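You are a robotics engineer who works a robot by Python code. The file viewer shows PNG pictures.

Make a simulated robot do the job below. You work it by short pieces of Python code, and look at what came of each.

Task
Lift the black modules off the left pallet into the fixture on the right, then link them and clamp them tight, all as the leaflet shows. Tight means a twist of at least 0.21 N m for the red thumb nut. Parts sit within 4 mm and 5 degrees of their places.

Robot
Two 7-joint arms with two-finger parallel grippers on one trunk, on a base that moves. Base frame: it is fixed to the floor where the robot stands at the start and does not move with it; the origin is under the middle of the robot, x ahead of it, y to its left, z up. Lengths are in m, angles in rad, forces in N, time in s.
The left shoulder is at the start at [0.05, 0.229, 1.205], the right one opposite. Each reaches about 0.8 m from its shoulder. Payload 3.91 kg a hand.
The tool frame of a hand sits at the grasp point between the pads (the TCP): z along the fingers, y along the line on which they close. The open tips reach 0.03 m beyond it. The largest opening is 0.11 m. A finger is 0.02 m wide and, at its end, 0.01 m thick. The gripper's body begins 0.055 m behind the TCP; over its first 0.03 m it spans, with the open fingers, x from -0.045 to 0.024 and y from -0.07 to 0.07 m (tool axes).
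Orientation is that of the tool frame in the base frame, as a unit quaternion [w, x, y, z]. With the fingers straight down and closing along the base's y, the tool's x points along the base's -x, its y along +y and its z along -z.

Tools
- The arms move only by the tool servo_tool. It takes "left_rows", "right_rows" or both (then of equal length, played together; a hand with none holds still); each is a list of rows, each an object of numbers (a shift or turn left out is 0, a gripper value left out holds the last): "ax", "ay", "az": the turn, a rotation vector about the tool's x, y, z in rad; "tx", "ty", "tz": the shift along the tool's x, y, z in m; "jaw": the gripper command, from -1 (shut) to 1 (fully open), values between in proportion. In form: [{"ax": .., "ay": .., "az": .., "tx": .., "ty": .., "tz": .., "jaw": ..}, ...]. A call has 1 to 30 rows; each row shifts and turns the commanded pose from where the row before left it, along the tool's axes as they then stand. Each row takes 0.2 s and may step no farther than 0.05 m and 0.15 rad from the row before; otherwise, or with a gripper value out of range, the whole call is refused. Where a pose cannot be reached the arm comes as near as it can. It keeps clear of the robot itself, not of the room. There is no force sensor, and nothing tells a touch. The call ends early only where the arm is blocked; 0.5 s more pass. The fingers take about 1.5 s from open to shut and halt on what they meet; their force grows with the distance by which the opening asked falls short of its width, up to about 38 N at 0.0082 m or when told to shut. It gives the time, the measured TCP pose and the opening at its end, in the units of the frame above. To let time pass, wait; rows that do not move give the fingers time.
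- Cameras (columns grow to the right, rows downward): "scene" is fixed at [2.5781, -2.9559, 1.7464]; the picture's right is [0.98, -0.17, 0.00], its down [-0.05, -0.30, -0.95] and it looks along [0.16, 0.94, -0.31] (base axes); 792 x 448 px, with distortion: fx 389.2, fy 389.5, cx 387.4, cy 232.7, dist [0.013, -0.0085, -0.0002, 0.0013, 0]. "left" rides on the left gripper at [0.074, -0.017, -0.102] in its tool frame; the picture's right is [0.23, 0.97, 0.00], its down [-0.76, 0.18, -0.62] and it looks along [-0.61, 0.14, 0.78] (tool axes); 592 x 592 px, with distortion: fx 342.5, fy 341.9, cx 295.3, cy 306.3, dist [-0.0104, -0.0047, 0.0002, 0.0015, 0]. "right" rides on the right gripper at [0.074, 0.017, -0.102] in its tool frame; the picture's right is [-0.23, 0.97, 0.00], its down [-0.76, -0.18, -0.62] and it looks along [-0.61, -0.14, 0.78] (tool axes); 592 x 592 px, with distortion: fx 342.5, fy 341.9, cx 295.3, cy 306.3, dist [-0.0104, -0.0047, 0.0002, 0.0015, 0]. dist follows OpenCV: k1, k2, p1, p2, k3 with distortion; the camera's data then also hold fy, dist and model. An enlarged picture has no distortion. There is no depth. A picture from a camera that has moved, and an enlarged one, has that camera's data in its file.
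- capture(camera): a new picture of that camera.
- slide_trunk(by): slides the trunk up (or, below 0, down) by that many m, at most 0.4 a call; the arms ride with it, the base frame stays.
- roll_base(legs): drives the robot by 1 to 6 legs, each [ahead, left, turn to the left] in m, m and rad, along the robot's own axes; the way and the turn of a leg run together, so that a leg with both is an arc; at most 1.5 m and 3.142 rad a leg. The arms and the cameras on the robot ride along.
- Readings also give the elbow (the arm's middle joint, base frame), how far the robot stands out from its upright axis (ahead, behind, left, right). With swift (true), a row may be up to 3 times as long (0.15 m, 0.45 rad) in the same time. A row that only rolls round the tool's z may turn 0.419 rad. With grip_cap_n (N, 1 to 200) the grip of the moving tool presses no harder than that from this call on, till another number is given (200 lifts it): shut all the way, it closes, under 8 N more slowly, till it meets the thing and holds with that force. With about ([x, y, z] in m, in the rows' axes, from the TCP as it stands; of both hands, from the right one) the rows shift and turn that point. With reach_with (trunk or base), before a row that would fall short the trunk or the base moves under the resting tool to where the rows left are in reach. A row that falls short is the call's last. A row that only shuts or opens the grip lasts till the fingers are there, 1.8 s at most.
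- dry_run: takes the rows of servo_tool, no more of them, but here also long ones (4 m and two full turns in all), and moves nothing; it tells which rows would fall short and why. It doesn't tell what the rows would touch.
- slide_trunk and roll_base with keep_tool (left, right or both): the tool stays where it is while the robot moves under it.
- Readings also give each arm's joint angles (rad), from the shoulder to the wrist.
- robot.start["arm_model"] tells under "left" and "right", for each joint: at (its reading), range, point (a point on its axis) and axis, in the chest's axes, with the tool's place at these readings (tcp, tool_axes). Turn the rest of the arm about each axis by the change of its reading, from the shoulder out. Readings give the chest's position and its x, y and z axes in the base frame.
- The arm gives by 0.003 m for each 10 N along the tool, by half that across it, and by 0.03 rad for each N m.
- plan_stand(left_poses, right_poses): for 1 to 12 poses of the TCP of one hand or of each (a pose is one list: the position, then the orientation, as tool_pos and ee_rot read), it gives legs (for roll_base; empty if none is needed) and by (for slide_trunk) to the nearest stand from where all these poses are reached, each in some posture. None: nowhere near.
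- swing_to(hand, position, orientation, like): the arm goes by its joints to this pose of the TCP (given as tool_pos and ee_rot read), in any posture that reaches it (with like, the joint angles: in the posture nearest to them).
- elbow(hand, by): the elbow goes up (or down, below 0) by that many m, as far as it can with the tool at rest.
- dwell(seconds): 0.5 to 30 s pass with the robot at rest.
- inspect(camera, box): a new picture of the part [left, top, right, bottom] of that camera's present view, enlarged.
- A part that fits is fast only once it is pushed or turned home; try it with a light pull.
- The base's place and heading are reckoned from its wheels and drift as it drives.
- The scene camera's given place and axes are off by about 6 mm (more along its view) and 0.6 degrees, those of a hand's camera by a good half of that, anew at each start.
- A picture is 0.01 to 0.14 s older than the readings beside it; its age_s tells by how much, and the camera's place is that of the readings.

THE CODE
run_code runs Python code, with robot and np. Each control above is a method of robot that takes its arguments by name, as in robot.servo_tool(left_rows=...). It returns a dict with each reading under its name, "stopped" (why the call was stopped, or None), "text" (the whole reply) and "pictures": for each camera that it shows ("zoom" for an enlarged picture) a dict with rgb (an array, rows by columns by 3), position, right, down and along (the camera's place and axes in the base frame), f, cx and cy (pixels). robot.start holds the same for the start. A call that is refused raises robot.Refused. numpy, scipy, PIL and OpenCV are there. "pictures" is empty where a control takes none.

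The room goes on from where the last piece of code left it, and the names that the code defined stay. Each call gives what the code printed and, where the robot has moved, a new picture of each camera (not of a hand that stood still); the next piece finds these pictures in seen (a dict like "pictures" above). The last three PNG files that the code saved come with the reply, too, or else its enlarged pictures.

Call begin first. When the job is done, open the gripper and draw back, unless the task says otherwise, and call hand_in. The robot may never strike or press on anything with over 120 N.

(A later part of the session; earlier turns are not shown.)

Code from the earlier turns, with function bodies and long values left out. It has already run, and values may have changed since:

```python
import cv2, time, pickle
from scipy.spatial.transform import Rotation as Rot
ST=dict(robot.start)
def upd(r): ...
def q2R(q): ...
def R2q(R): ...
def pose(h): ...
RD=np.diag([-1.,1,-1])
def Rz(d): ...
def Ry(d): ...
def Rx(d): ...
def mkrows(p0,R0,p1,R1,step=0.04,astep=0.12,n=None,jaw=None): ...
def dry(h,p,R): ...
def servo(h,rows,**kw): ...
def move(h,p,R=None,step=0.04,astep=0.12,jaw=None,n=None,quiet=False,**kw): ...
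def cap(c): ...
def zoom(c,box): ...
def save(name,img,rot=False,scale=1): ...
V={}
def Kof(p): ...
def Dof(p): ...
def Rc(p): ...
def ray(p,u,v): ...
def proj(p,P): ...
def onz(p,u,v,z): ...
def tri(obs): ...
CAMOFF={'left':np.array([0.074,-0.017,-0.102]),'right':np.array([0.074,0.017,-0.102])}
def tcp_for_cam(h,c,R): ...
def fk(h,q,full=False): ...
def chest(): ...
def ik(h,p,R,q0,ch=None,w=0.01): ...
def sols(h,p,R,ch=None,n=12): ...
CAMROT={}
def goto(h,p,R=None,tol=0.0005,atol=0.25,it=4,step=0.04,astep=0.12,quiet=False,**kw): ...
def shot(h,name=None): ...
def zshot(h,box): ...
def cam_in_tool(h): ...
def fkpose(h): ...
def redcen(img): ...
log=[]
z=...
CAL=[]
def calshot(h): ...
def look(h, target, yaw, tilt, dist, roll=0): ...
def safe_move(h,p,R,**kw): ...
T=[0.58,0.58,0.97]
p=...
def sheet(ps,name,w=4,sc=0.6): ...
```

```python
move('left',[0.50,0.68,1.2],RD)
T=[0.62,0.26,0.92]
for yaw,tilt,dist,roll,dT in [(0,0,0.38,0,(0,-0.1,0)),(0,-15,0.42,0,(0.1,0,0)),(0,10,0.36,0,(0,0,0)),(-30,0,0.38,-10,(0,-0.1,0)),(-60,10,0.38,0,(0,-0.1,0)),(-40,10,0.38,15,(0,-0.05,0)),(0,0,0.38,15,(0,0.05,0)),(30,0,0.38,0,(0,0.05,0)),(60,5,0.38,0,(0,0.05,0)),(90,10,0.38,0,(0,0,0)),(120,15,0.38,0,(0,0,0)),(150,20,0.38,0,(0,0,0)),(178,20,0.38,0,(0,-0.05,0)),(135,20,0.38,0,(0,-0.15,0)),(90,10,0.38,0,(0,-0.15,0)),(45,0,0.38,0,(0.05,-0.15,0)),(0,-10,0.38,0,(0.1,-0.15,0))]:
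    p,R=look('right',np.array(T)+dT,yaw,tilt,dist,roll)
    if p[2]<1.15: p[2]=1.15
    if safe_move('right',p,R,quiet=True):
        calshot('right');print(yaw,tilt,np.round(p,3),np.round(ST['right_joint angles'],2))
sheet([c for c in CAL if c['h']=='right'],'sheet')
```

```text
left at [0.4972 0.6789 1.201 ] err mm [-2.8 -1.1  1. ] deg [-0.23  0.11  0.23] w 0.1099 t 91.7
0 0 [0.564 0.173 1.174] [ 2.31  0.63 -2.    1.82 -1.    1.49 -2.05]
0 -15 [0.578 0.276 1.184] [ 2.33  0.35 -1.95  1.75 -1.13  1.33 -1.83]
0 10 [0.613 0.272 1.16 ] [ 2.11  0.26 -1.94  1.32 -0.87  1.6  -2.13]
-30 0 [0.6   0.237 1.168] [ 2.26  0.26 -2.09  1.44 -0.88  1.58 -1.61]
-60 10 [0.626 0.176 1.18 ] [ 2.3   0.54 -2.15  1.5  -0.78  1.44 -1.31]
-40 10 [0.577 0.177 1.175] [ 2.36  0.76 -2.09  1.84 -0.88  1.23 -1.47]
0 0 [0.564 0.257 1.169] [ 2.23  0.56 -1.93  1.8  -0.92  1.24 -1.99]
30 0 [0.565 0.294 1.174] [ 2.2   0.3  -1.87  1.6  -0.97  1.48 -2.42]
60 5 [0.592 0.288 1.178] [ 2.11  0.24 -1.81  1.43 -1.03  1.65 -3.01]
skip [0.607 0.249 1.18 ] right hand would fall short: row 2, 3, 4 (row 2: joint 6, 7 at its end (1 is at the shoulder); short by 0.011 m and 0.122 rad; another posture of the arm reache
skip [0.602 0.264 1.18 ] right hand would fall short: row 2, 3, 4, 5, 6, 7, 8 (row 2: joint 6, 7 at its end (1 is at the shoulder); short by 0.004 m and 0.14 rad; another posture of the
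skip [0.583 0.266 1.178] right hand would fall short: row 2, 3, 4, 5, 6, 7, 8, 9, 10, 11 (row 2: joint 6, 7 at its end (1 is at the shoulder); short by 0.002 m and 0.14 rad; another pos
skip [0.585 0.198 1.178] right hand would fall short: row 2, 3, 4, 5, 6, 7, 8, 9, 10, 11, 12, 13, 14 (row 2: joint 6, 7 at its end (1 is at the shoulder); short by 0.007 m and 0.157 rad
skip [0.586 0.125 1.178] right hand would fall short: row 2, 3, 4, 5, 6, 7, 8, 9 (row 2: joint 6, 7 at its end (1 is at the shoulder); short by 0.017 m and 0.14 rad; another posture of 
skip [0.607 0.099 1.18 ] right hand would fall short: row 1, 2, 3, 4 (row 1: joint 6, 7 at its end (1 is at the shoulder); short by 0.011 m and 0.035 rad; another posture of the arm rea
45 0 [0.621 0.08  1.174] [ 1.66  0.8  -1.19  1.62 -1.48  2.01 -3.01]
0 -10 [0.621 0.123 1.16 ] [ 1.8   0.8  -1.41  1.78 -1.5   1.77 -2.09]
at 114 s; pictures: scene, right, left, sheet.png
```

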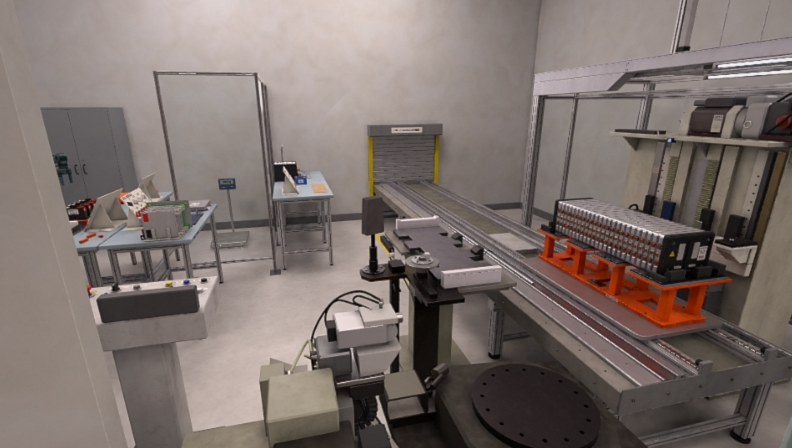

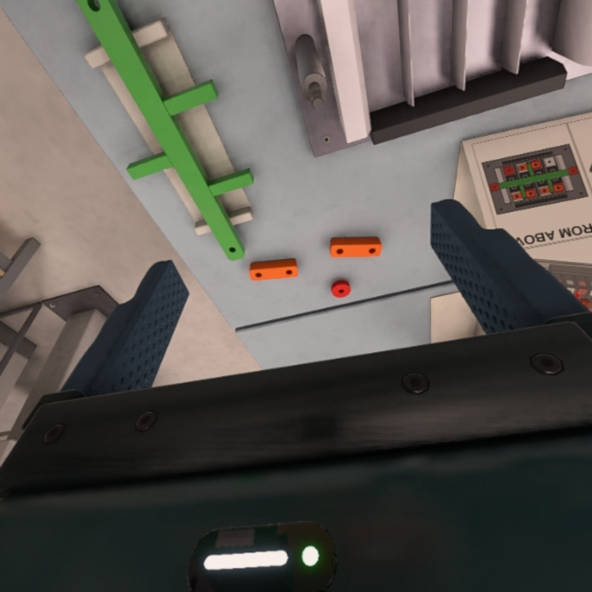

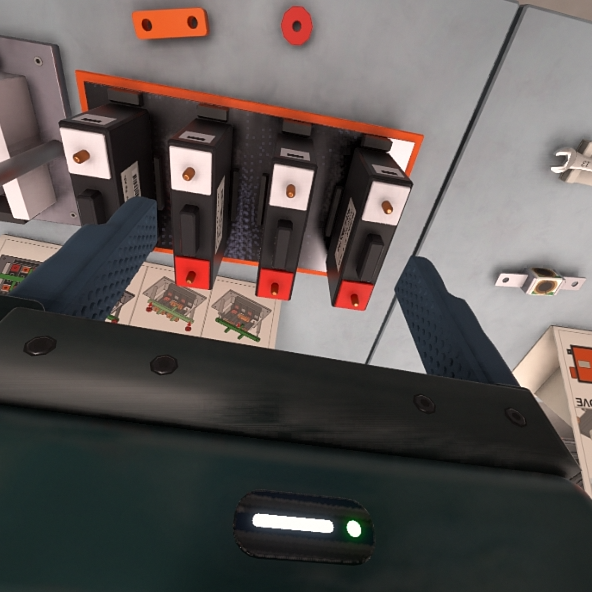

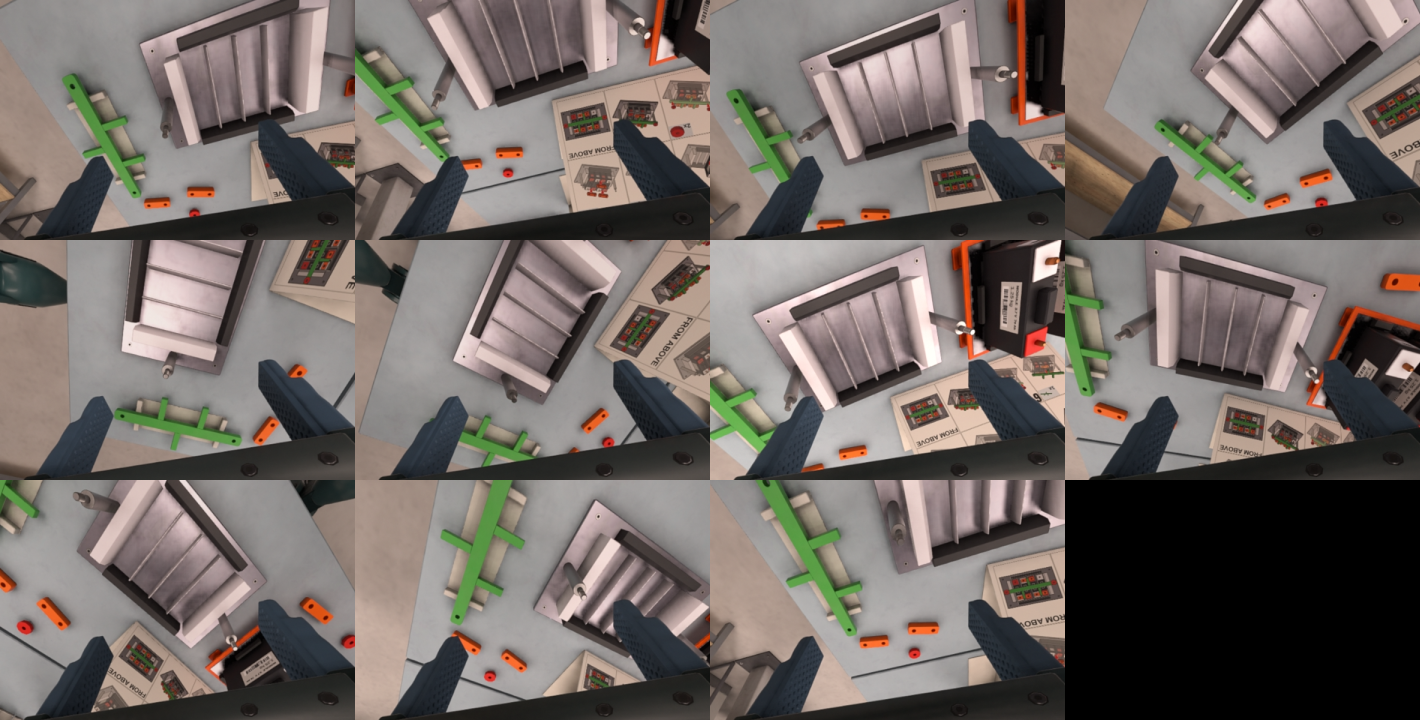

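```python
for yaw,tilt,dist,roll,dT in [(-45,10,0.38,0,(0.05,-0.05,0)),(-90,15,0.38,0,(0.05,-0.05,0)),(-120,15,0.38,0,(0.02,0,0)),(-150,20,0.38,0,(0,0,0)),(-178,20,0.38,0,(0,-0.05,0)),(-135,20,0.38,0,(0.03,-0.15,0)),(-90,15,0.38,0,(0.05,-0.15,0)),(-20,0,0.38,0,(0.05,-0.15,0))]:
    p,R=look('right',np.array(T)+dT,yaw,tilt,dist,roll)
    if p[2]<1.15: p[2]=1.15
    if safe_move('right',p,R,quiet=True):
        calshot('right');print(yaw,tilt,np.round(p,3),np.round(ST['right_joint angles'],2))
pickle.dump((CAL,V),open('cal.pkl','wb'))
MASK={}
m=np.zeros((592,592),np.uint8)
cv2.fillPoly(m,[np.array([(0,0),(592,0),(592,395),(530,385),(475,295),(425,248),(405,250),(388,285),(420,368),(110,312),(163,240),(163,192),(130,190),(75,222),(5,288),(0,300)])],255);MASK['left']=m
m=np.zeros((592,592),np.uint8)
cv2.fillPoly(m,[np.array([(0,0),(592,0),(592,300),(510,222),(455,192),(425,195),(424,245),(478,328),(162,378),(196,295),(175,253),(148,256),(110,300),(55,388),(0,420)])],255);MASK['right']=m
sift=cv2.SIFT_create(contrastThreshold=0.015,enable_precise_upscale=True) if True else None
for c in CAL:
    g=cv2.cvtColor(c['rgb'],cv2.COLOR_RGB2GRAY)
    kp,de=sift.detectAndCompute(g,MASK[c['h']])
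    keep=[i for i,k in enumerate(kp) if k.size<12]
    c['kp']=np.array([kp[i].pt for i in keep]);de=de[keep];de=np.sqrt(de/de.sum(1,keepdims=True));c['de']=de
print([len(c['kp']) for c in CAL])
```

```text
-45 10 [0.672 0.227 1.18 ] [ 1.84  0.36 -1.5   1.12 -1.23  1.82 -1.45]
-90 15 [0.683 0.198 1.18 ] [ 1.86  0.55 -1.53  1.3  -1.21  1.61 -0.7 ]
-120 15 [0.645 0.243 1.18 ] [ 1.93  0.53 -1.58  1.53 -1.28  1.49  0.04]
-150 20 [0.597 0.231 1.178] [ 2.05  0.64 -1.65  1.88 -1.39  1.41  0.78]
-178 20 [0.586 0.195 1.178] [ 2.12  0.68 -1.71  1.96 -1.44  1.5   1.29]
-135 20 [0.635 0.076 1.178] [ 2.    1.01 -1.64  1.76 -1.31  1.47  0.04]
-90 15 [0.683 0.098 1.18 ] [ 1.91  0.76 -1.6   1.33 -1.18  1.66 -0.88]
-20 0 [0.622 0.142 1.174] [ 1.92  0.7  -1.57  1.61 -1.29  1.78 -1.79]
[668, 546, 920, 732, 542, 553, 661, 590, 592, 771, 701, 586, 679, 476, 634, 591, 670, 535, 424, 891, 571, 564, 393, 731, 839, 683, 725, 497, 550, 688, 409, 609, 541, 746, 447, 318, 543]
at 132 s; pictures: scene, right
```

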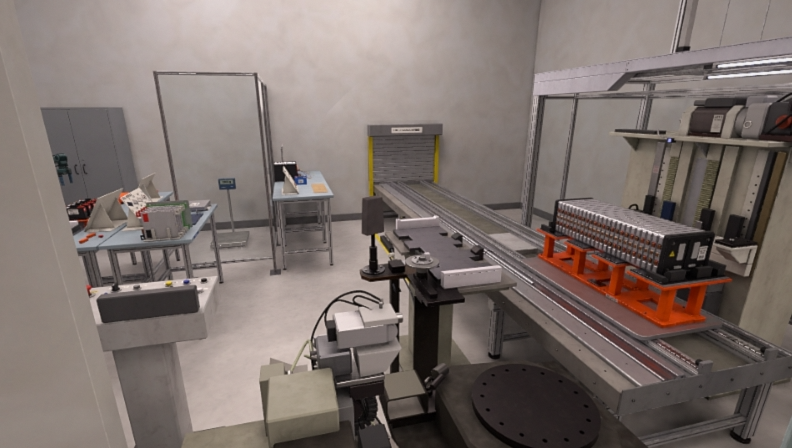

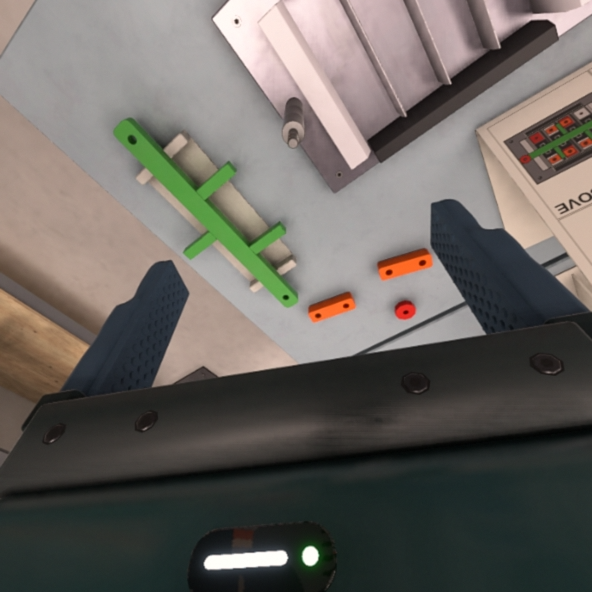

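```python
from scipy.sparse import lil_matrix
NOM={}
for h in('left','right'):
    cs=[c for c in CAL if c['h']==h]
    Rn=Rot.from_matrix([c['tR'].T@Rc(c) for c in cs]).mean().as_matrix()
    tn=np.array([c['tR'].T@(c['position']-c['tp']) for c in cs])
    print(h,Rn.T,tn.mean(0),tn.std(0))
    print(' rot sd deg',np.degrees(Rot.from_matrix([c['tR'].T@Rc(c)@Rn.T for c in cs]).as_rotvec().std(0)))
    d=np.array([c['fk'][0]-c['tp'] for c in cs]);print(' fk-tool',d.mean(0),d.std(0),np.degrees(Rot.from_matrix([c['fk'][1]@c['tR'].T for c in cs]).as_rotvec().std(0)))
    NOM[h]=(Rn,CAMOFF[h].copy())
def toolest(c):
    Rn,tn=NOM[c['h']];R2=Rc(c)@Rn.T
    Rs=[c['tR'],R2];
    R=Rot.from_matrix(Rs).mean().as_matrix()
    ps=[c['tp'],c['position']-R@tn]
    return np.mean(ps,0),R
for c in CAL:
    c['n']=cv2.undistortPoints(c['kp'].reshape(-1,1,2),Kof(c),Dof(c)).reshape(-1,2)
    d=np.c_[c['n'],np.ones(len(c['n']))]@Rc(c).T;c['d']=d/np.linalg.norm(d,axis=1,keepdims=True)
def match(a,b,thr):
    S=a['de']@b['de'].T;j=S.argmax(1);i=np.arange(len(j));s1=S[i,j];S2=S.copy();S2[i,j]=-1;s2=S2.max(1)
    ok=(S.argmax(0)[j]==i)&(np.sqrt(2-2*s1+1e-6)<0.82*np.sqrt(2-2*s2+1e-6))
    i=i[ok];j=j[ok];d1=a['d'][i];d2=b['d'][j];B=b['position']-a['position']
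    n=np.cross(d1,d2);nn=np.linalg.norm(n,axis=1)+1e-9
    dist=np.abs(n@B)/nn;t1=np.einsum('ij,ij->i',np.cross(B,d2),n)/nn**2
    P=a['position']+d1*t1[:,None]
    ok=(dist<thr)&(t1>0.1)&(P[:,2]>0.84)&(P[:,2]<1.1)
    return i[ok],j[ok]
par={}
def find(x):
    while par.setdefault(x,x)!=x: par[x]=par[par[x]];x=par[x]
    return x
for a in range(len(CAL)):
    for b in range(a+1,len(CAL)):
        for i,j in zip(*match(CAL[a],CAL[b],0.008)): par[find((a,i))]=find((b,j))
tr={}
for k in list(par): tr.setdefault(find(k),[]).append(k)
tracks=[]
for t in tr.values():
    vs=[v for v,_ in t];t=[x for x in t if vs.count(x[0])==1]
    while len(t)>=4:
        P,e=tri([(CAL[v],*CAL[v]['kp'][i]) for v,i in t])
        if e.max()<7: tracks.append((P,t));break
        t.pop(int(e.argmax()))
print(len(tracks),sum(len(t) for _,t in tracks),np.bincount([v for _,t in tracks for v,_ in t]))
```

```text
left [[ 0.2265  0.974  -0.    ]
 [-0.7615  0.177  -0.6235]
 [-0.6073  0.1412  0.7818]] [ 0.0739 -0.0172 -0.1012] [0.0007 0.001  0.0006]
 rot sd deg [0.0907 0.0795 0.0966]
 fk-tool [0.0001 0.0002 0.    ] [0.0006 0.0008 0.0007] [0.0726 0.0826 0.1117]
right [[-0.2277  0.9737 -0.0003]
 [-0.7614 -0.1782 -0.6233]
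 [-0.607  -0.1417  0.782 ]] [ 0.0738  0.0177 -0.1021] [0.0013 0.0014 0.001 ]
 rot sd deg [0.0846 0.0886 0.0786]
 fk-tool [ 0.0002  0.     -0.0006] [0.0007 0.0006 0.0012] [0.0528 0.0702 0.0898]
752 4743 [106  92 152 143 121 102 163  84 133 142 129 156 142  72 133 147 120 100 106 226 125 126  92 198 214 190 192  66 155 156  72  93  94 173  45  42 141]
at 132 s; pictures: none, as the robot has not moved
```

```python
import scipy.sparse as sp, scipy.sparse.linalg as spl
def skew(v):
    S=np.zeros(v.shape[:-1]+(3,3));S[...,0,1]=-v[...,2];S[...,0,2]=v[...,1];S[...,1,0]=v[...,2];S[...,1,2]=-v[...,0];S[...,2,0]=-v[...,1];S[...,2,1]=v[...,0];return S
def BA(views,tracks,HE,iters=15,sp_=0.0006,sr=np.radians(0.06),spx=0.35):
    nv=len(views);P=np.array([p for p,_ in tracks])
    vi=np.array([v for _,t in tracks for v,_ in t]);pi=np.array([k for k,(_,t) in enumerate(tracks) for _ in t]);ob=np.array([views[v]['n'][i] for _,t in tracks for v,i in t])
    TE=[toolest(c) for c in views]
    HE={h:[HE[h][0].copy(),HE[h][1].copy()] for h in HE}
    CR=np.array([TE[k][1]@HE[c['h']][0] for k,c in enumerate(views)]);CP=np.array([TE[k][0]+TE[k][1]@HE[c['h']][1] for k,c in enumerate(views)])
    o_he={'left':6*nv,'right':6*nv+6};oP=6*nv+12;N=oP+3*len(P)
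    for it in range(iters):
        D=P[pi]-CP[vi];Rt=CR[vi].transpose(0,2,1);X=np.einsum('nij,nj->ni',Rt,D)
        r=(X[:,:2]/X[:,2:]-ob)*342/spx
        Jp=np.zeros((len(X),2,3));Jp[:,0,0]=Jp[:,1,1]=1/X[:,2];Jp[:,:,2]=-X[:,:2]/X[:,2:]**2;Jp*=342/spx
        c=max(1.5,10*0.6**it);e=np.linalg.norm(r,axis=1);w=1/np.sqrt(1+(e/c)**2)
        JP=Jp@Rt*w[:,None,None];JR=JP@skew(D)
        n=len(X);rows=np.repeat(np.arange(2*n),9)
        cols=np.concatenate([6*vi[:,None]+np.arange(6),oP+3*pi[:,None]+np.arange(3)],1);cols=np.repeat(cols[:,None,:],2,1).ravel()
        J1=sp.csr_matrix((np.concatenate([-JP,JR,JP],2).ravel(),(rows,cols)),shape=(2*n,N));r1=(r*w[:,None]).ravel()
        J2=np.zeros((6*nv+12,oP));r2=np.zeros(6*nv+12)
        for k,cv in enumerate(views):
            h=cv['h'];tp,tR=TE[k]
            # tool pose implied by the camera
            Rt_=CR[k]@HE[h][0].T;off=Rt_@HE[h][1]
            r2[6*k:6*k+3]=(CP[k]-tR@HE[h][1]-tp)/sp_;J2[6*k:6*k+3,6*k:6*k+3]=np.eye(3)/sp_;J2[6*k:6*k+3,o_he[h]:o_he[h]+3]=-tR/sp_
            r2[6*k+3:6*k+6]=Rot.from_matrix(Rt_@tR.T).as_rotvec()/sr;J2[6*k+3:6*k+6,6*k+3:6*k+6]=np.eye(3)/sr;J2[6*k+3:6*k+6,o_he[h]+3:o_he[h]+6]=-tR/sr
        for h in HE:
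            o=o_he[h];r2[o:o+3]=(HE[h][1]-NOM[h][1])/0.003;r2[o+3:o+6]=Rot.from_matrix(HE[h][0]@NOM[h][0].T).as_rotvec()/0.006
            J2[o:o+6,o:o+6]=np.diag([1/0.003]*3+[1/0.006]*3)
        J2=sp.hstack([sp.csr_matrix(J2),sp.csr_matrix((len(r2),N-oP))])
        J=sp.vstack([J1,J2]).tocsr();rr=np.r_[r1,r2];H=(J.T@J).tocsc()+sp.eye(N)*1.0
        dx=-spl.spsolve(H,J.T@rr)
        d=dx[:6*nv].reshape(-1,6);CP+=d[:,:3];CR=Rot.from_rotvec(d[:,3:]).as_matrix()@CR;P=P+dx[oP:].reshape(-1,3)
        for h in HE:
            o=o_he[h];HE[h][1]+=dx[o:o+3];HE[h][0]=Rot.from_rotvec(dx[o+3:o+6]).as_matrix()@HE[h][0]
    print('median px',np.median(e)*spx,'pose resid sd',r2[:6*nv].reshape(-1,6).std(0))
    lu=spl.splu(H)
    for h in HE:
        o=o_he[h];sd=[np.sqrt(lu.solve(np.eye(1,N,o+i)[0])[o+i]) for i in range(6)]
        print(h,'dt mm',(HE[h][1]-NOM[h][1])*1000,'dR deg',np.degrees(Rot.from_matrix(HE[h][0]@NOM[h][0].T).as_rotvec()),'sd',np.array(sd[:3])*1000,np.degrees(sd[3:]))
    return HE,CR,CP,P,r2[:6*nv].reshape(-1,6)
HE,CR,CP,PT,res=BA(CAL,tracks,NOM)
for k,c in enumerate(CAL): c['pos0']=c.get('pos0',c['position'].copy())
print(np.round(res,1))
```

```text
median px 0.2552617025813068 pose resid sd [0.5703 0.7371 0.7059 0.5001 0.651  0.7519]
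left dt mm [-1.0192  4.3627 -3.0881] dR deg [-0.0908  0.2027 -0.1925] sd [0.2336 0.1771 0.7375] [0.0208 0.0194 0.0432]
right dt mm [-0.9732 -0.7121  1.4033] dR deg [ 0.1597 -0.1273  0.2188] sd [0.221  0.194  0.7441] [0.0216 0.0222 0.0436]
[[ 0.5 -0.8 -0.4  0.9  0.4  0.8]
 [-0.3  0.2  0.8 -0.6  1.3  0.6]
 [ 0.9 -0.6  0.4  0.7 -1.4  1.2]
 [ 0.2 -2.   0.4 -0.1 -1.   1.2]
 [-0.8  0.6  0.5  0.2 -0.3  0.1]
 [-0.9 -0.6  1.1  0.1 -0.  -0.6]
 [ 1.7  1.2 -0.   0.3 -0.6 -0. ]
 [ 0.4  1.   0.1  0.3  0.1  0.1]
 [ 0.2  1.3 -0.3  0.2 -0.6 -1.1]
 [ 0.3  0.2 -1.1 -0.8 -0.5 -0.1]
 [-0.5  0.8 -0.2  0.1 -0.  -0.5]
 [-0.5 -0.2 -0.7  0.3  0.   0.5]
 [-0.1  0.1 -0.4 -0.6  1.3 -1.2]
 [ 0.8  0.   1.3 -0.4 -1.7  0.6]
 [ 0.4  0.4 -0.5  0.5 -0.8  0. ]
 [-0.3 -0.4 -0.5 -0.2  0.4 -0.3]
 [ 0.3  1.3  0.7  0.5  0.4 -1.7]
 [ 0.6 -0.6 -0.6 -1.6  0.7  1. ]
 [ 0.7  0.2  0.1 -0.4 -0.1  0.2]
 [-0.6 -0.2 -0.5 -0.5  0.6  0.2]
 [-0.1 -0.5 -0.9  0.   0.3 -0.7]
 [ 0.2 -0.8  0.2 -0.  -0.9 -0. ]
 [-0.6 -0.3  1.8 -0.5  0.  -1.2]
 [-0.4 -1.3 -0.6  0.3  0.3  0. ]
 [-1.   0.   0.3 -0.4 -0.   0.2]
 [-0.  -0.6  0.6 -0.   1.   0.2]
 [ 0.2  0.1  0.4 -0.1  0.3  1.1]
 [ 0.   0.9 -1.7  0.8  0.2 -0.7]
 [ 0.2  1.  -0.5  0.4  0.2  0.2]
 [ 0.4  0.3 -0.2  0.5 -0.1 -0.9]
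 [-0.3  0.8  0.9 -0.7  0.1 -0.2]
 [-0.6 -0.3  0.3 -0.5  0.6 -0.9]
 [ 0.5 -0.7 -0.1 -0.3  0.5 -0.4]
 [-0.4 -0.3  0.   0.6 -0.8  1.4]
 [ 0.1 -0.9 -0.8 -0.3 -0.2  0.9]
 [ 0.2  0.  -0.5  0.1  0.3  0.6]
 [-1.   0.7  0.3 -0.2  0.   0.4]]
at 132 s; pictures: none, as the robot has not moved
```

```python
def setpose(c,P,R):
    c['position']=np.array(P);c['right'],c['down'],c['along']=R[:,0].copy(),R[:,1].copy(),R[:,2].copy()
for k,c in enumerate(CAL):
    if 'raw' not in c: c['te']=toolest(c);c['raw']=True
    setpose(c,CP[k],CR[k])
def fixp(c):
    tp,tR=toolest(c);c['te']=(tp,tR);h=c['h'];setpose(c,tp+tR@HE[h][1],tR@HE[h][0]);return c
def shot(h,name=None):
    p=cap(h);p['h']=h;p['tp'],p['tR']=pose(h);fixp(p)
    if name: V[name]=p
    return p
def zshot(h,box):
    p=zoom(h,box);p['h']=h;p['tp'],p['tR']=pose(h);return fixp(p)
def ortho(c,cen,size,z,res=0.0003,yaw=0,grid=0.01,lab=True):
    # top-down: image up = +x (turned by yaw), image left = +y
    W=int(size[1]/res);H=int(size[0]/res);R=Rz(yaw)
    u,v=np.meshgrid(np.arange(W),np.arange(H));a=(H/2-v)*res;b=(W/2-u)*res
    P=np.stack([a.ravel(),b.ravel(),0*a.ravel()],1)@R.T+[cen[0],cen[1],z]
    uv=proj(c,P).astype(np.float32).reshape(H,W,2)
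    im=cv2.remap(c['rgb'],uv[...,0],uv[...,1],cv2.INTER_CUBIC)
    return im
def zc(c):  # 3D points of tracks near a place
    pass
sel=[(PT[k],len(tracks[k][1])) for k in range(len(PT)) if len(tracks[k][1])>=8]
for P,n in sorted(sel,key=lambda s:s[0][1]):
    if P[0]<0.72 or P[1]<0.28: print(np.round(P*1000,1),n,end=' | ')
```

```text
[636.8 -45.4 855.6] 10 | [764.7 -31.1 861. ] 10 | [768.6 -15.2 869.4] 10 | [522.3  -6.8 868.4] 8 | [568.6  -0.3 872.4] 9 | [640.3   5.7 868.4] 9 | [632.    8.6 881.4] 8 | [617.    8.6 881.9] 8 | [724.5  14.1 880.4] 8 | [708.8  14.6 882.3] 10 | [726.5  16.4 880.4] 8 | [781.7  17.6 869. ] 8 | [700.2  17.6 884.3] 10 | [713.4  18.9 880.1] 13 | [566.6  21.2 870.4] 12 | [566.3  28.6 854.1] 10 | [739.3  32.  856.6] 10 | [766.   35.3 868.3] 10 | [660.8  36.4 850.6] 9 | [761.9  37.2 856.2] 10 | [757.9  39.8 851.5] 8 | [702.5  53.6 849.9] 8 | [706.3  58.6 882.5] 8 | [713.4  61.5 875.4] 8 | [872.3  65.9 868.8] 11 | [508.6 124.6 861.1] 9 | [842.4 140.5 854.4] 10 | [858.9 142.6 874.4] 9 | [852.  144.7 868.7] 13 | [680.8 188.2 915. ] 10 | [862.6 189.5 868.6] 11 | [872.1 197.7 868.4] 9 | [695.3 198.  898.2] 9 | [671.9 247.5 865.1] 8 | [503.9 360.6 875.8] 9 | [671.8 365.8 893.2] 8 | [670.3 367.4 867.1] 9 | [682.8 367.6 898.6] 9 | [660.6 380.  922.9] 8 | [667.4 385.5 925. ] 8 | [678.6 482.8 905.2] 8 | [616.4 491.9 919.1] 11 | [557.5 496.3 989.2] 8 | [ 536.6  514.3 1022.7] 9 | [446.2 518.4 869.5] 9 | [ 639.6  524.  1020.5] 10 | [611.  578.2 919.4] 8 | [553.4 580.7 977.1] 9 | [612.1 586.3 969.3] 9 | [ 606.3  592.6 1007.3] 11 | [ 624.   594.6 1010. ] 9 | [ 597.9  598.6 1013.2] 8 | [ 634.5  607.2 1023.7] 8 | [545.3 666.2 990.6] 9 | [611.  671.3 989.3] 8 | [610.8 671.3 989. ] 9 |
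at 132 s; pictures: none, as the robot has not moved
```

```python
def orthom(c,cen,size,z,res=0.0004,yaw=0):
    W=int(round(size[1]/res));H=int(round(size[0]/res));R=Rz(yaw)
    u,v=np.meshgrid(np.arange(W),np.arange(H));a=((H-1)/2-v)*res;b=((W-1)/2-u)*res
    P=np.stack([a.ravel(),b.ravel(),0*a.ravel()],1)@R.T+[cen[0],cen[1],z]
    uv=proj(c,P).astype(np.float32).reshape(H,W,2)
    front=(((P-c['position'])@c['along'])>0.3*np.linalg.norm(P-c['position'],axis=1)).reshape(H,W)
    im=cv2.remap(c['rgb'],uv[...,0],uv[...,1],cv2.INTER_CUBIC)
    M=MASK[c['h']] if c['f']<343 else np.full((592,592),255,np.uint8)
    m=(cv2.remap(M,uv[...,0],uv[...,1],cv2.INTER_NEAREST)>0)&front
    return im,m
def sweep(views,cen,size,zs,res=0.0005,yaw=0):
    sc=[]
    vs=[c for c in views if all(orthom(c,cen,size,z,0.002,yaw)[1].all() for z in (zs[0],zs[-1]))]
    for z in zs:
        A=[]
        for c in vs:
            g=orthom(c,cen,size,z,res,yaw)[0].astype(np.float32);g=g-cv2.GaussianBlur(g,(0,0),4);g=g.ravel();A.append(g/np.linalg.norm(g))
        A=np.array(A);n=len(A);sc.append(((A@A.T).sum()-n)/(n*n-n))
    sc=np.array(sc);return zs[sc.argmax()],sc.max(),len(vs)
def mosaic(views,cen,size,z,res=0.0004,yaw=0,grid=0.01):
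    A=[]
    for c in views:
        im,m=orthom(c,cen,size,z,res,yaw);im=im.astype(np.float32);im[~m]=np.nan;A.append(im)
    import warnings
    with warnings.catch_warnings():
        warnings.simplefilter('ignore');im=np.nan_to_num(np.nanmedian(np.array(A),0)).astype(np.uint8)
    return ticks(im,res,grid)
def ticks(im,res,grid=0.01):
    im=np.ascontiguousarray(im);H,W=im.shape[:2]
    if grid:
        for i in range(-60,61):
            for j in range(-60,61):
                u=(W-1)/2-j*grid/res;v=(H-1)/2-i*grid/res
                if 0<=u<W and 0<=v<H: cv2.circle(im,(int(round(u*16)),int(round(v*16))),40 if (i==0 and j==0) else 14,(0,255,255),-1,cv2.LINE_AA,4)
    return im
zs=np.arange(0.85,0.89,0.0005)
print('linkA',sweep(CAL,(0.443,0.54),(0.03,0.07),zs))
print('nut1',sweep(CAL,(0.415,0.655),(0.04,0.04),zs))
print('linkB',sweep(CAL,(0.86,0.17),(0.03,0.07),zs))
print('screw',sweep(CAL,(0.52,0.135),(0.016,0.016),zs))
print('bar',sweep(CAL,(0.70,0.02),(0.06,0.06),np.arange(0.87,0.9,0.0005)))
zs=np.arange(0.99,1.04,0.0005)
for y in (0.515,0.595,0.675): print('white',sweep(CAL,(0.54,y),(0.05,0.05),zs),'red',sweep(CAL,(0.64,y+0.008),(0.05,0.05),zs))
save('m1',mosaic(CAL,(0.6,0.26),(0.26,0.34),0.865,yaw=4.2))
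save('m2',mosaic([c for c in CAL if c['h']=='left'],(0.585,0.64),(0.2,0.34),1.008,yaw=4.2))
```

```text
linkA (np.float64(0.8694999999999978), np.float32(0.890357), 10)
nut1 (np.float64(0.8624999999999986), np.float32(0.8797245), 6)
linkB (np.float64(0.8689999999999979), np.float32(0.8773052), 12)
screw (np.float64(0.8644999999999984), np.float32(0.87959766), 18)
bar (np.float64(0.8824999999999986), np.float32(0.6099517), 10)
white (np.float64(1.008499999999998), np.float32(0.734165), 15) red (np.float64(1.0049999999999983), np.float32(0.58552825), 10)
white (np.float64(1.008499999999998), np.float32(0.76474285), 9) red (np.float64(1.0059999999999982), np.float32(0.44434565), 7)
white (np.float64(1.007999999999998), np.float32(0.57125074), 3) red (np.float64(1.0029999999999986), np.float32(0.42134845), 2)
at 132 s; pictures: m1.png, m2.png
```

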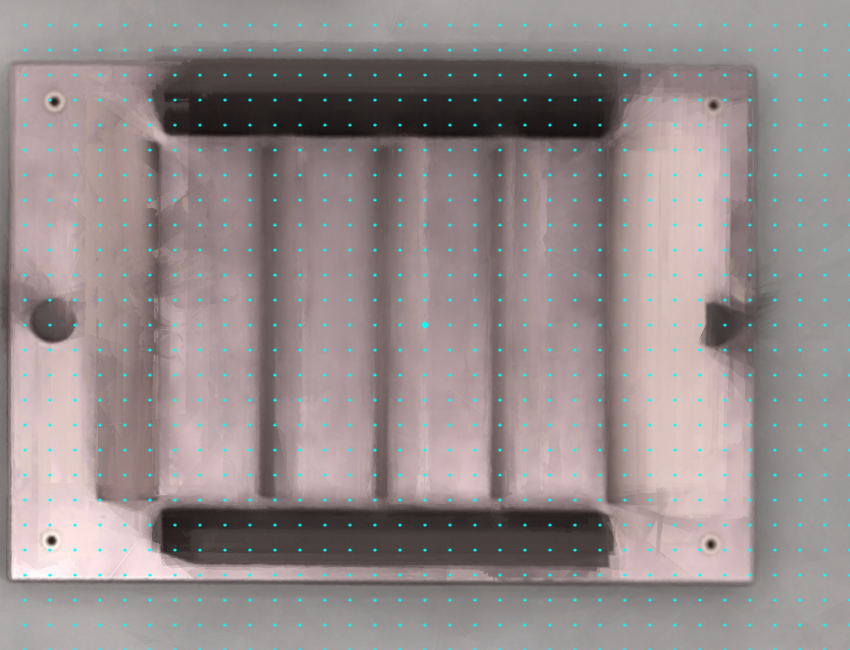

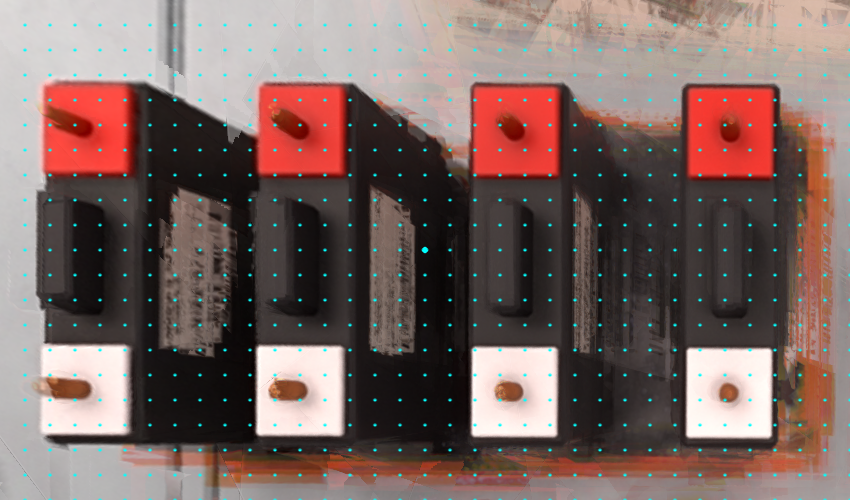

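```python
FY=3.87;FC=np.array([0.6,0.26,0.8645])+Rz(4.2)@[0.0008,0.0168,0]
def F(x,y,z=0): return FC+Rz(FY)@np.array([x,y,z])
MODS=[np.array([0.585,0.64,1.008])+Rz(4.2)@[a,b,0] for a,b in [(-0.005,-0.122),(-0.0046,-0.0362),(-0.004,0.0494),(-0.0035,0.1354)]]
print(FC,MODS)
move('right',[0.52,0.05,1.2],RD)
p,R=look('right',[0.59,0.47,0.97],75,-35,0.30);print(p)
print(dry('right',p,R))
p,R=look('left',[0.59,0.47,0.97],-90,-30,0.3);print(p)
print(dry('left',p,R))
```

```text
[0.5996 0.2768 0.8645] [array([0.5889, 0.518 , 1.008 ]), array([0.5831, 0.6036, 1.008 ]), array([0.5774, 0.689 , 1.008 ]), array([0.5716, 0.7748, 1.008 ])]
right at [0.5197 0.0525 1.1997] err mm [-0.3  2.5 -0.3] deg [-0.23  0.    0.  ] w 0.1099 t 133.6
[0.5507 0.3502 1.1004]
every row is in reach
[0.5831 0.584  1.1109]
every row is in reach
at 134 s; pictures: scene, right
```

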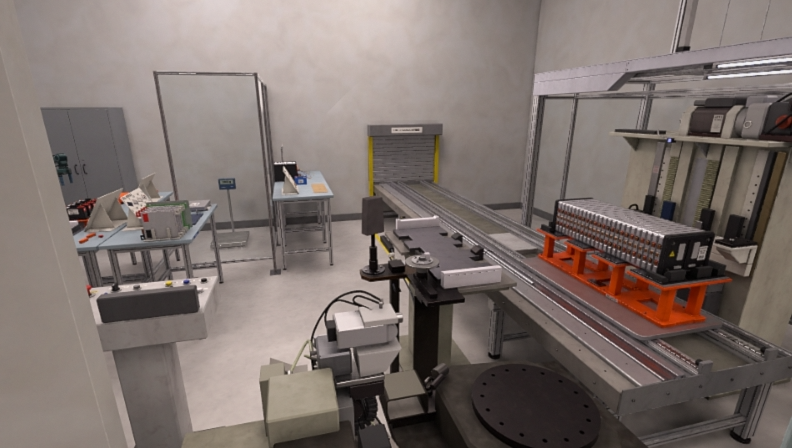

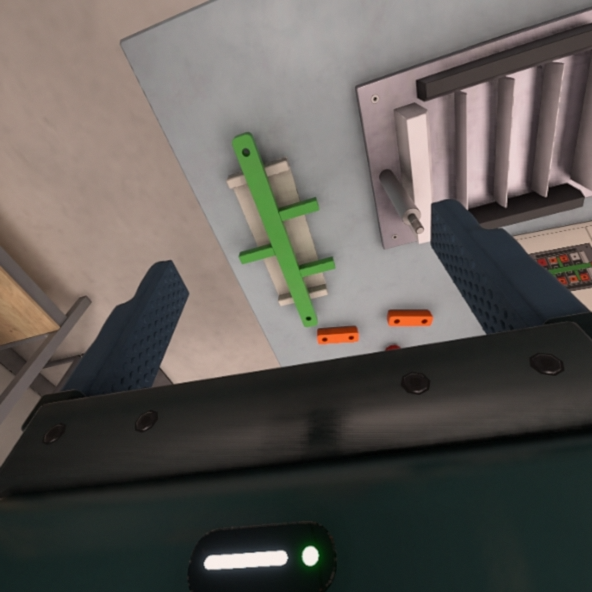

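```python
def view(h,cam,target,up=(0,0,1),off=20):
    # camera at cam, target 'off' degrees from the tool axis in the free field; tool -x side leans to 'up'
    s=1 if h=='left' else -1
    dl=np.array([-np.sin(np.radians(off)),0.08*s,np.cos(np.radians(off))]);dl/=np.linalg.norm(dl)
    d=np.array(target,float)-cam;d/=np.linalg.norm(d)
    def fr(d,u):
        u=np.array(u,float);u=u-d*(u@d);u/=np.linalg.norm(u);return np.c_[d,u,np.cross(d,u)]
    R=fr(d,up)@fr(dl,[-1,0,0]).T
    return tcp_for_cam(h,np.array(cam,float),R),R
for up in [(0,0,1),(1,0,0),(0,0,-1),(1,0,1)]:
    p,R=view('right',[0.58,-0.02,1.12],[0.59,0.45,0.98],up)
    print(up,p,dry('right',p,R)[:150]);print(np.round(ik('right',p,R,ST['right_joint angles'])[0],2))
```

```text
(0, 0, 1) [0.591  0.1067 1.1181] right hand would fall short: row 8, 9, 10, 11, 12 (row 8: joint 6, 7 at its end (1 is at the shoulder); short by 0.01 m and 0.14 rad; another posture 
[ 0.77  0.53 -0.03  2.09 -1.47  1.98 -2.97]
(1, 0, 0) [0.6169 0.094  1.0774] every row is in reach
[ 0.93  0.91 -0.83  1.31 -0.6   1.62 -2.97]
(0, 0, -1) [0.574  0.0874 1.0521] every row is in reach
[ 1.23  1.32 -1.7   1.74  0.18  1.04 -2.12]
(1, 0, 1) [0.6131 0.1015 1.1023] right hand would fall short: row 9, 10 (row 9: joint 6, 7 at its end (1 is at the shoulder); short by 0.012 m and 0.122 rad; another posture of the ar
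[ 0.71  0.5  -0.01  1.61 -1.3   1.98 -2.97]
at 134 s; pictures: scene
```

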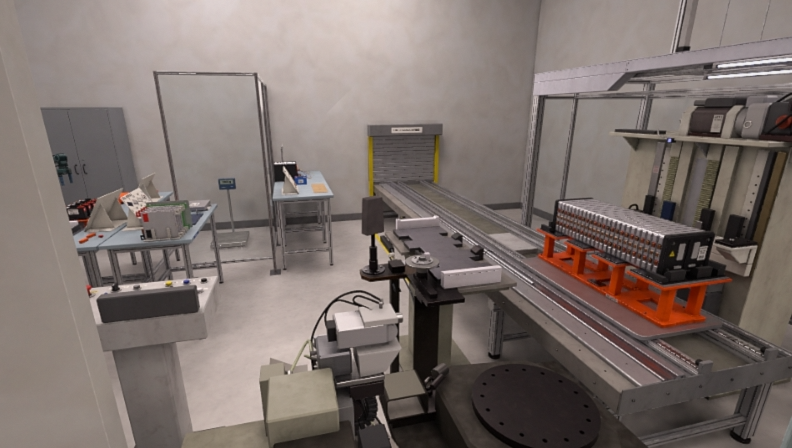

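```python
def overlay(c,segs,pts=(),col=(0,255,255),scale=1.6,rot=False):
    im=cv2.resize(c['rgb'],None,fx=scale,fy=scale,interpolation=cv2.INTER_CUBIC)
    def px(P): return tuple(int(round(x*16)) for x in np.clip((proj(c,P)[0]+0.5)*scale-0.5,-2e4,2e4))
    for a,b in segs: cv2.line(im,px(a),px(b),col,1,cv2.LINE_AA,4)
    for P in pts: cv2.circle(im,px(P),40,col,-1,cv2.LINE_AA,4)
    return im[::-1,::-1] if rot else im
def boxsegs(c,R,hx,hy,z0,z1):
    q=[np.array(c)+R@[sx*hx,sy*hy,z] for z in(z0,z1) for sx,sy in[(1,1),(1,-1),(-1,-1),(-1,1)]]
    return [(q[i],q[(i+1)%4]) for i in range(4)]+[(q[4+i],q[4+(i+1)%4]) for i in range(4)]+[(q[i],q[i+4]) for i in range(4)]
def zat(h,P,half,c=None):
    c=c or shot(h);u,v=proj(c,P)[0]
    u=np.clip(u,half,592-half);v=np.clip(v,half,592-half)
    return zshot(h,[u-half,v-half,u+half,v+half])
def vert(c,origin,ax,size,res=0.0003,grid=0.01):
    # rectify on the upright plane through origin along the level direction ax (image right), image up = z
    W=int(size[0]/res);H=int(size[1]/res);u,v=np.meshgrid(np.arange(W),np.arange(H))
    P=np.array(origin)+np.outer((u.ravel()-(W-1)/2)*res,ax)+np.outer(((H-1)/2-v.ravel())*res,[0,0,1])
    uv=proj(c,P).astype(np.float32).reshape(H,W,2)
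    return ticks(cv2.remap(c['rgb'],uv[...,0],uv[...,1],cv2.INTER_CUBIC),res,grid)
OBS1=view('right',[0.60,-0.07,1.13],[0.59,0.45,0.98],(0,0,-1))
safe_move('right',*OBS1)
upd(robot.dwell(seconds=0.5))
z=zat('right',[0.589,0.5,0.97],60);V['side1']=z
ex=Rz(4.2)@[1,0,0];ey=Rz(4.2)@[0,1,0]
def gam(im,g=0.55): return (255*(im/255.)**g).astype(np.uint8)
save('z1',gam(z['rgb']),scale=1.5)
save('z2',gam(vert(z,MODS[0]-ey*0.0192+[0,0,-0.048],ex,(0.2,0.19),0.0002)))
save('z3',gam(vert(z,MODS[0]-ey*0.007+[0,0,0],ex,(0.16,0.06),0.00015)))
```

```text
right at [0.5885 0.0358 1.0626] err mm [-1.1 -1.8 -0.5] deg [ 0.34 -0.16  0.03] w 0.1099 t 138.4
at 139 s; pictures: scene, right, z1.png, z2.png, z3.png
```

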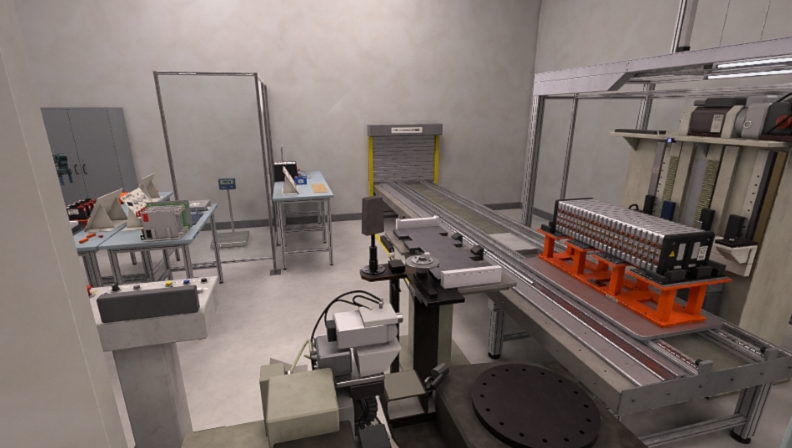

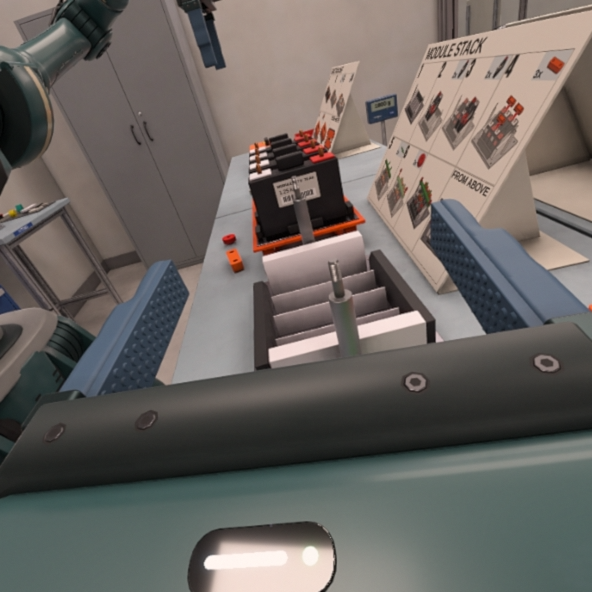

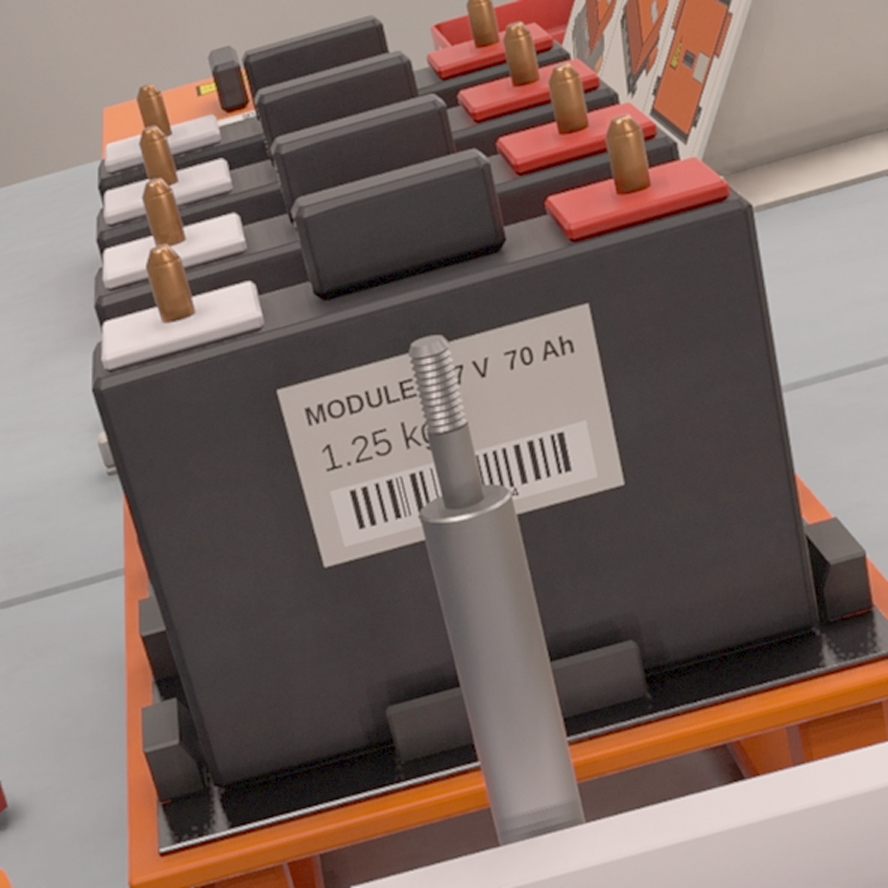

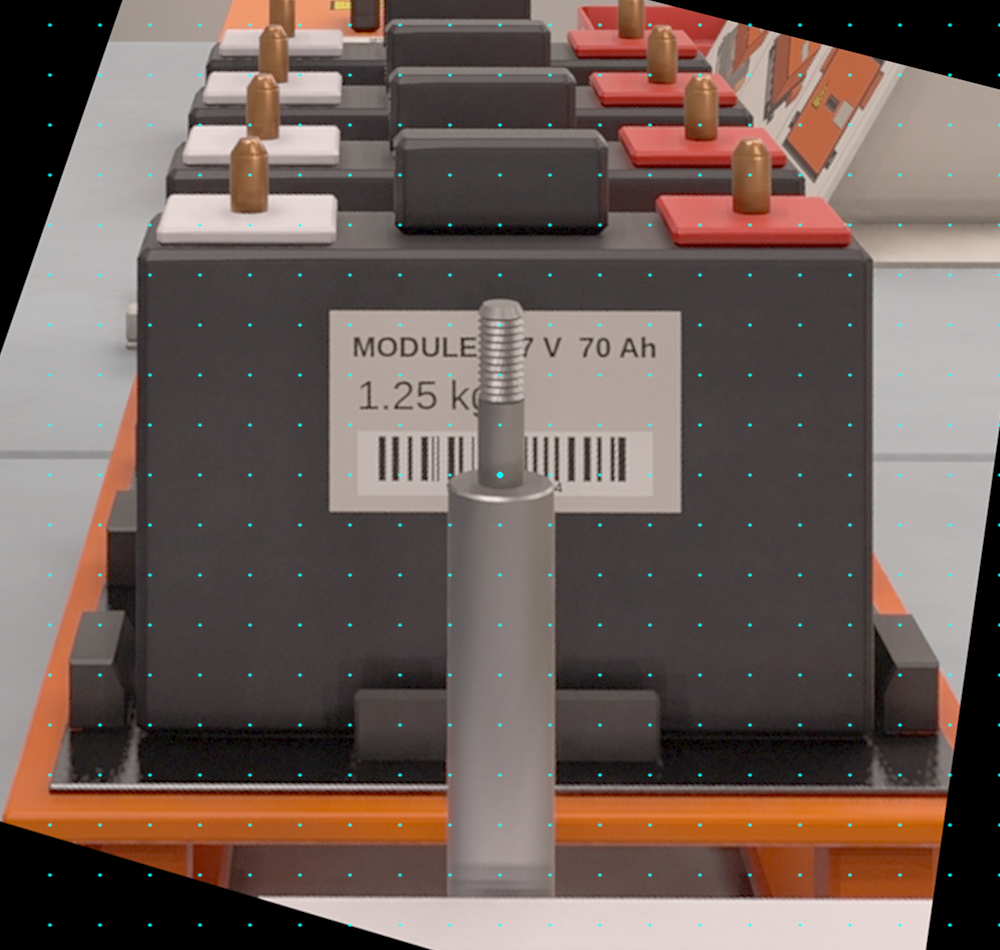

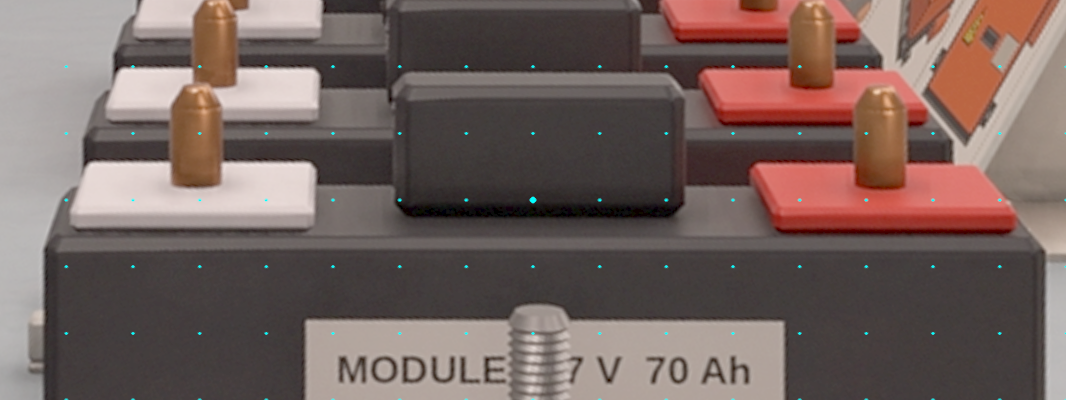

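```python
def jw(w): return float(np.clip(w/0.055-1,-1,1))
def grip(h,w,cap_n=None,n=1):
    kw={} if cap_n is None else {'grip_cap_n':cap_n}
    r=servo(h,[{'jaw':jw(w)}]+[{}]*n,**kw);print(h,'width',ST[h+'_grip_width']);return r
def tpose(h):
    # best estimate of the tool pose: mean of the reading and the joint model
    p,R=pose(h);p2,R2=fkpose(h);return (p+p2)/2,Rot.from_matrix([R,R2]).mean().as_matrix()
RM=Rz(4.0)@RD
m=MODS[0]+Rz(4.2)@[0.0005,0,0]
move('left',[m[0],m[1],1.16],RM,jaw=jw(0.05))
goto('left',[m[0],m[1],1.065],RM,tol=0.001,it=2)
upd(robot.dwell(seconds=0.5))
z=zat('right',[0.589,0.5,1.04],60)
save('z1',gam(vert(z,m+[0,0,0.042],ex,(0.18,0.14),0.0002)))
c=shot('left');tp,tR=c['te']
segs=boxsegs(m,Rz(4.0),0.022,0.007,-0.003,0.017)+boxsegs(m,Rz(4.0),0.073,0.0195,-0.1,-0.003)
save('z2',gam(overlay(c,segs,[tp+tR@[a,b,0.03] for a in(-0.01,0.01) for b in (-0.025,0.025)],scale=2)[:800]))
```

```text
left at [0.5892 0.5176 1.1558] err mm [-0.2 -0.4 -4.2] deg [ 0.    0.   -0.45] w 0.0505 t 140.4
left at [0.5894 0.5162 1.0654] err mm [-0.  -1.8  0.4] deg [-0.11 -0.    0.13] w 0.0505 it 2 t 143.1 q [ 2.08  0.69 -2.09  1.76  1.92 -1.33  0.93]
at 144 s; pictures: scene, left, z1.png, z2.png
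```

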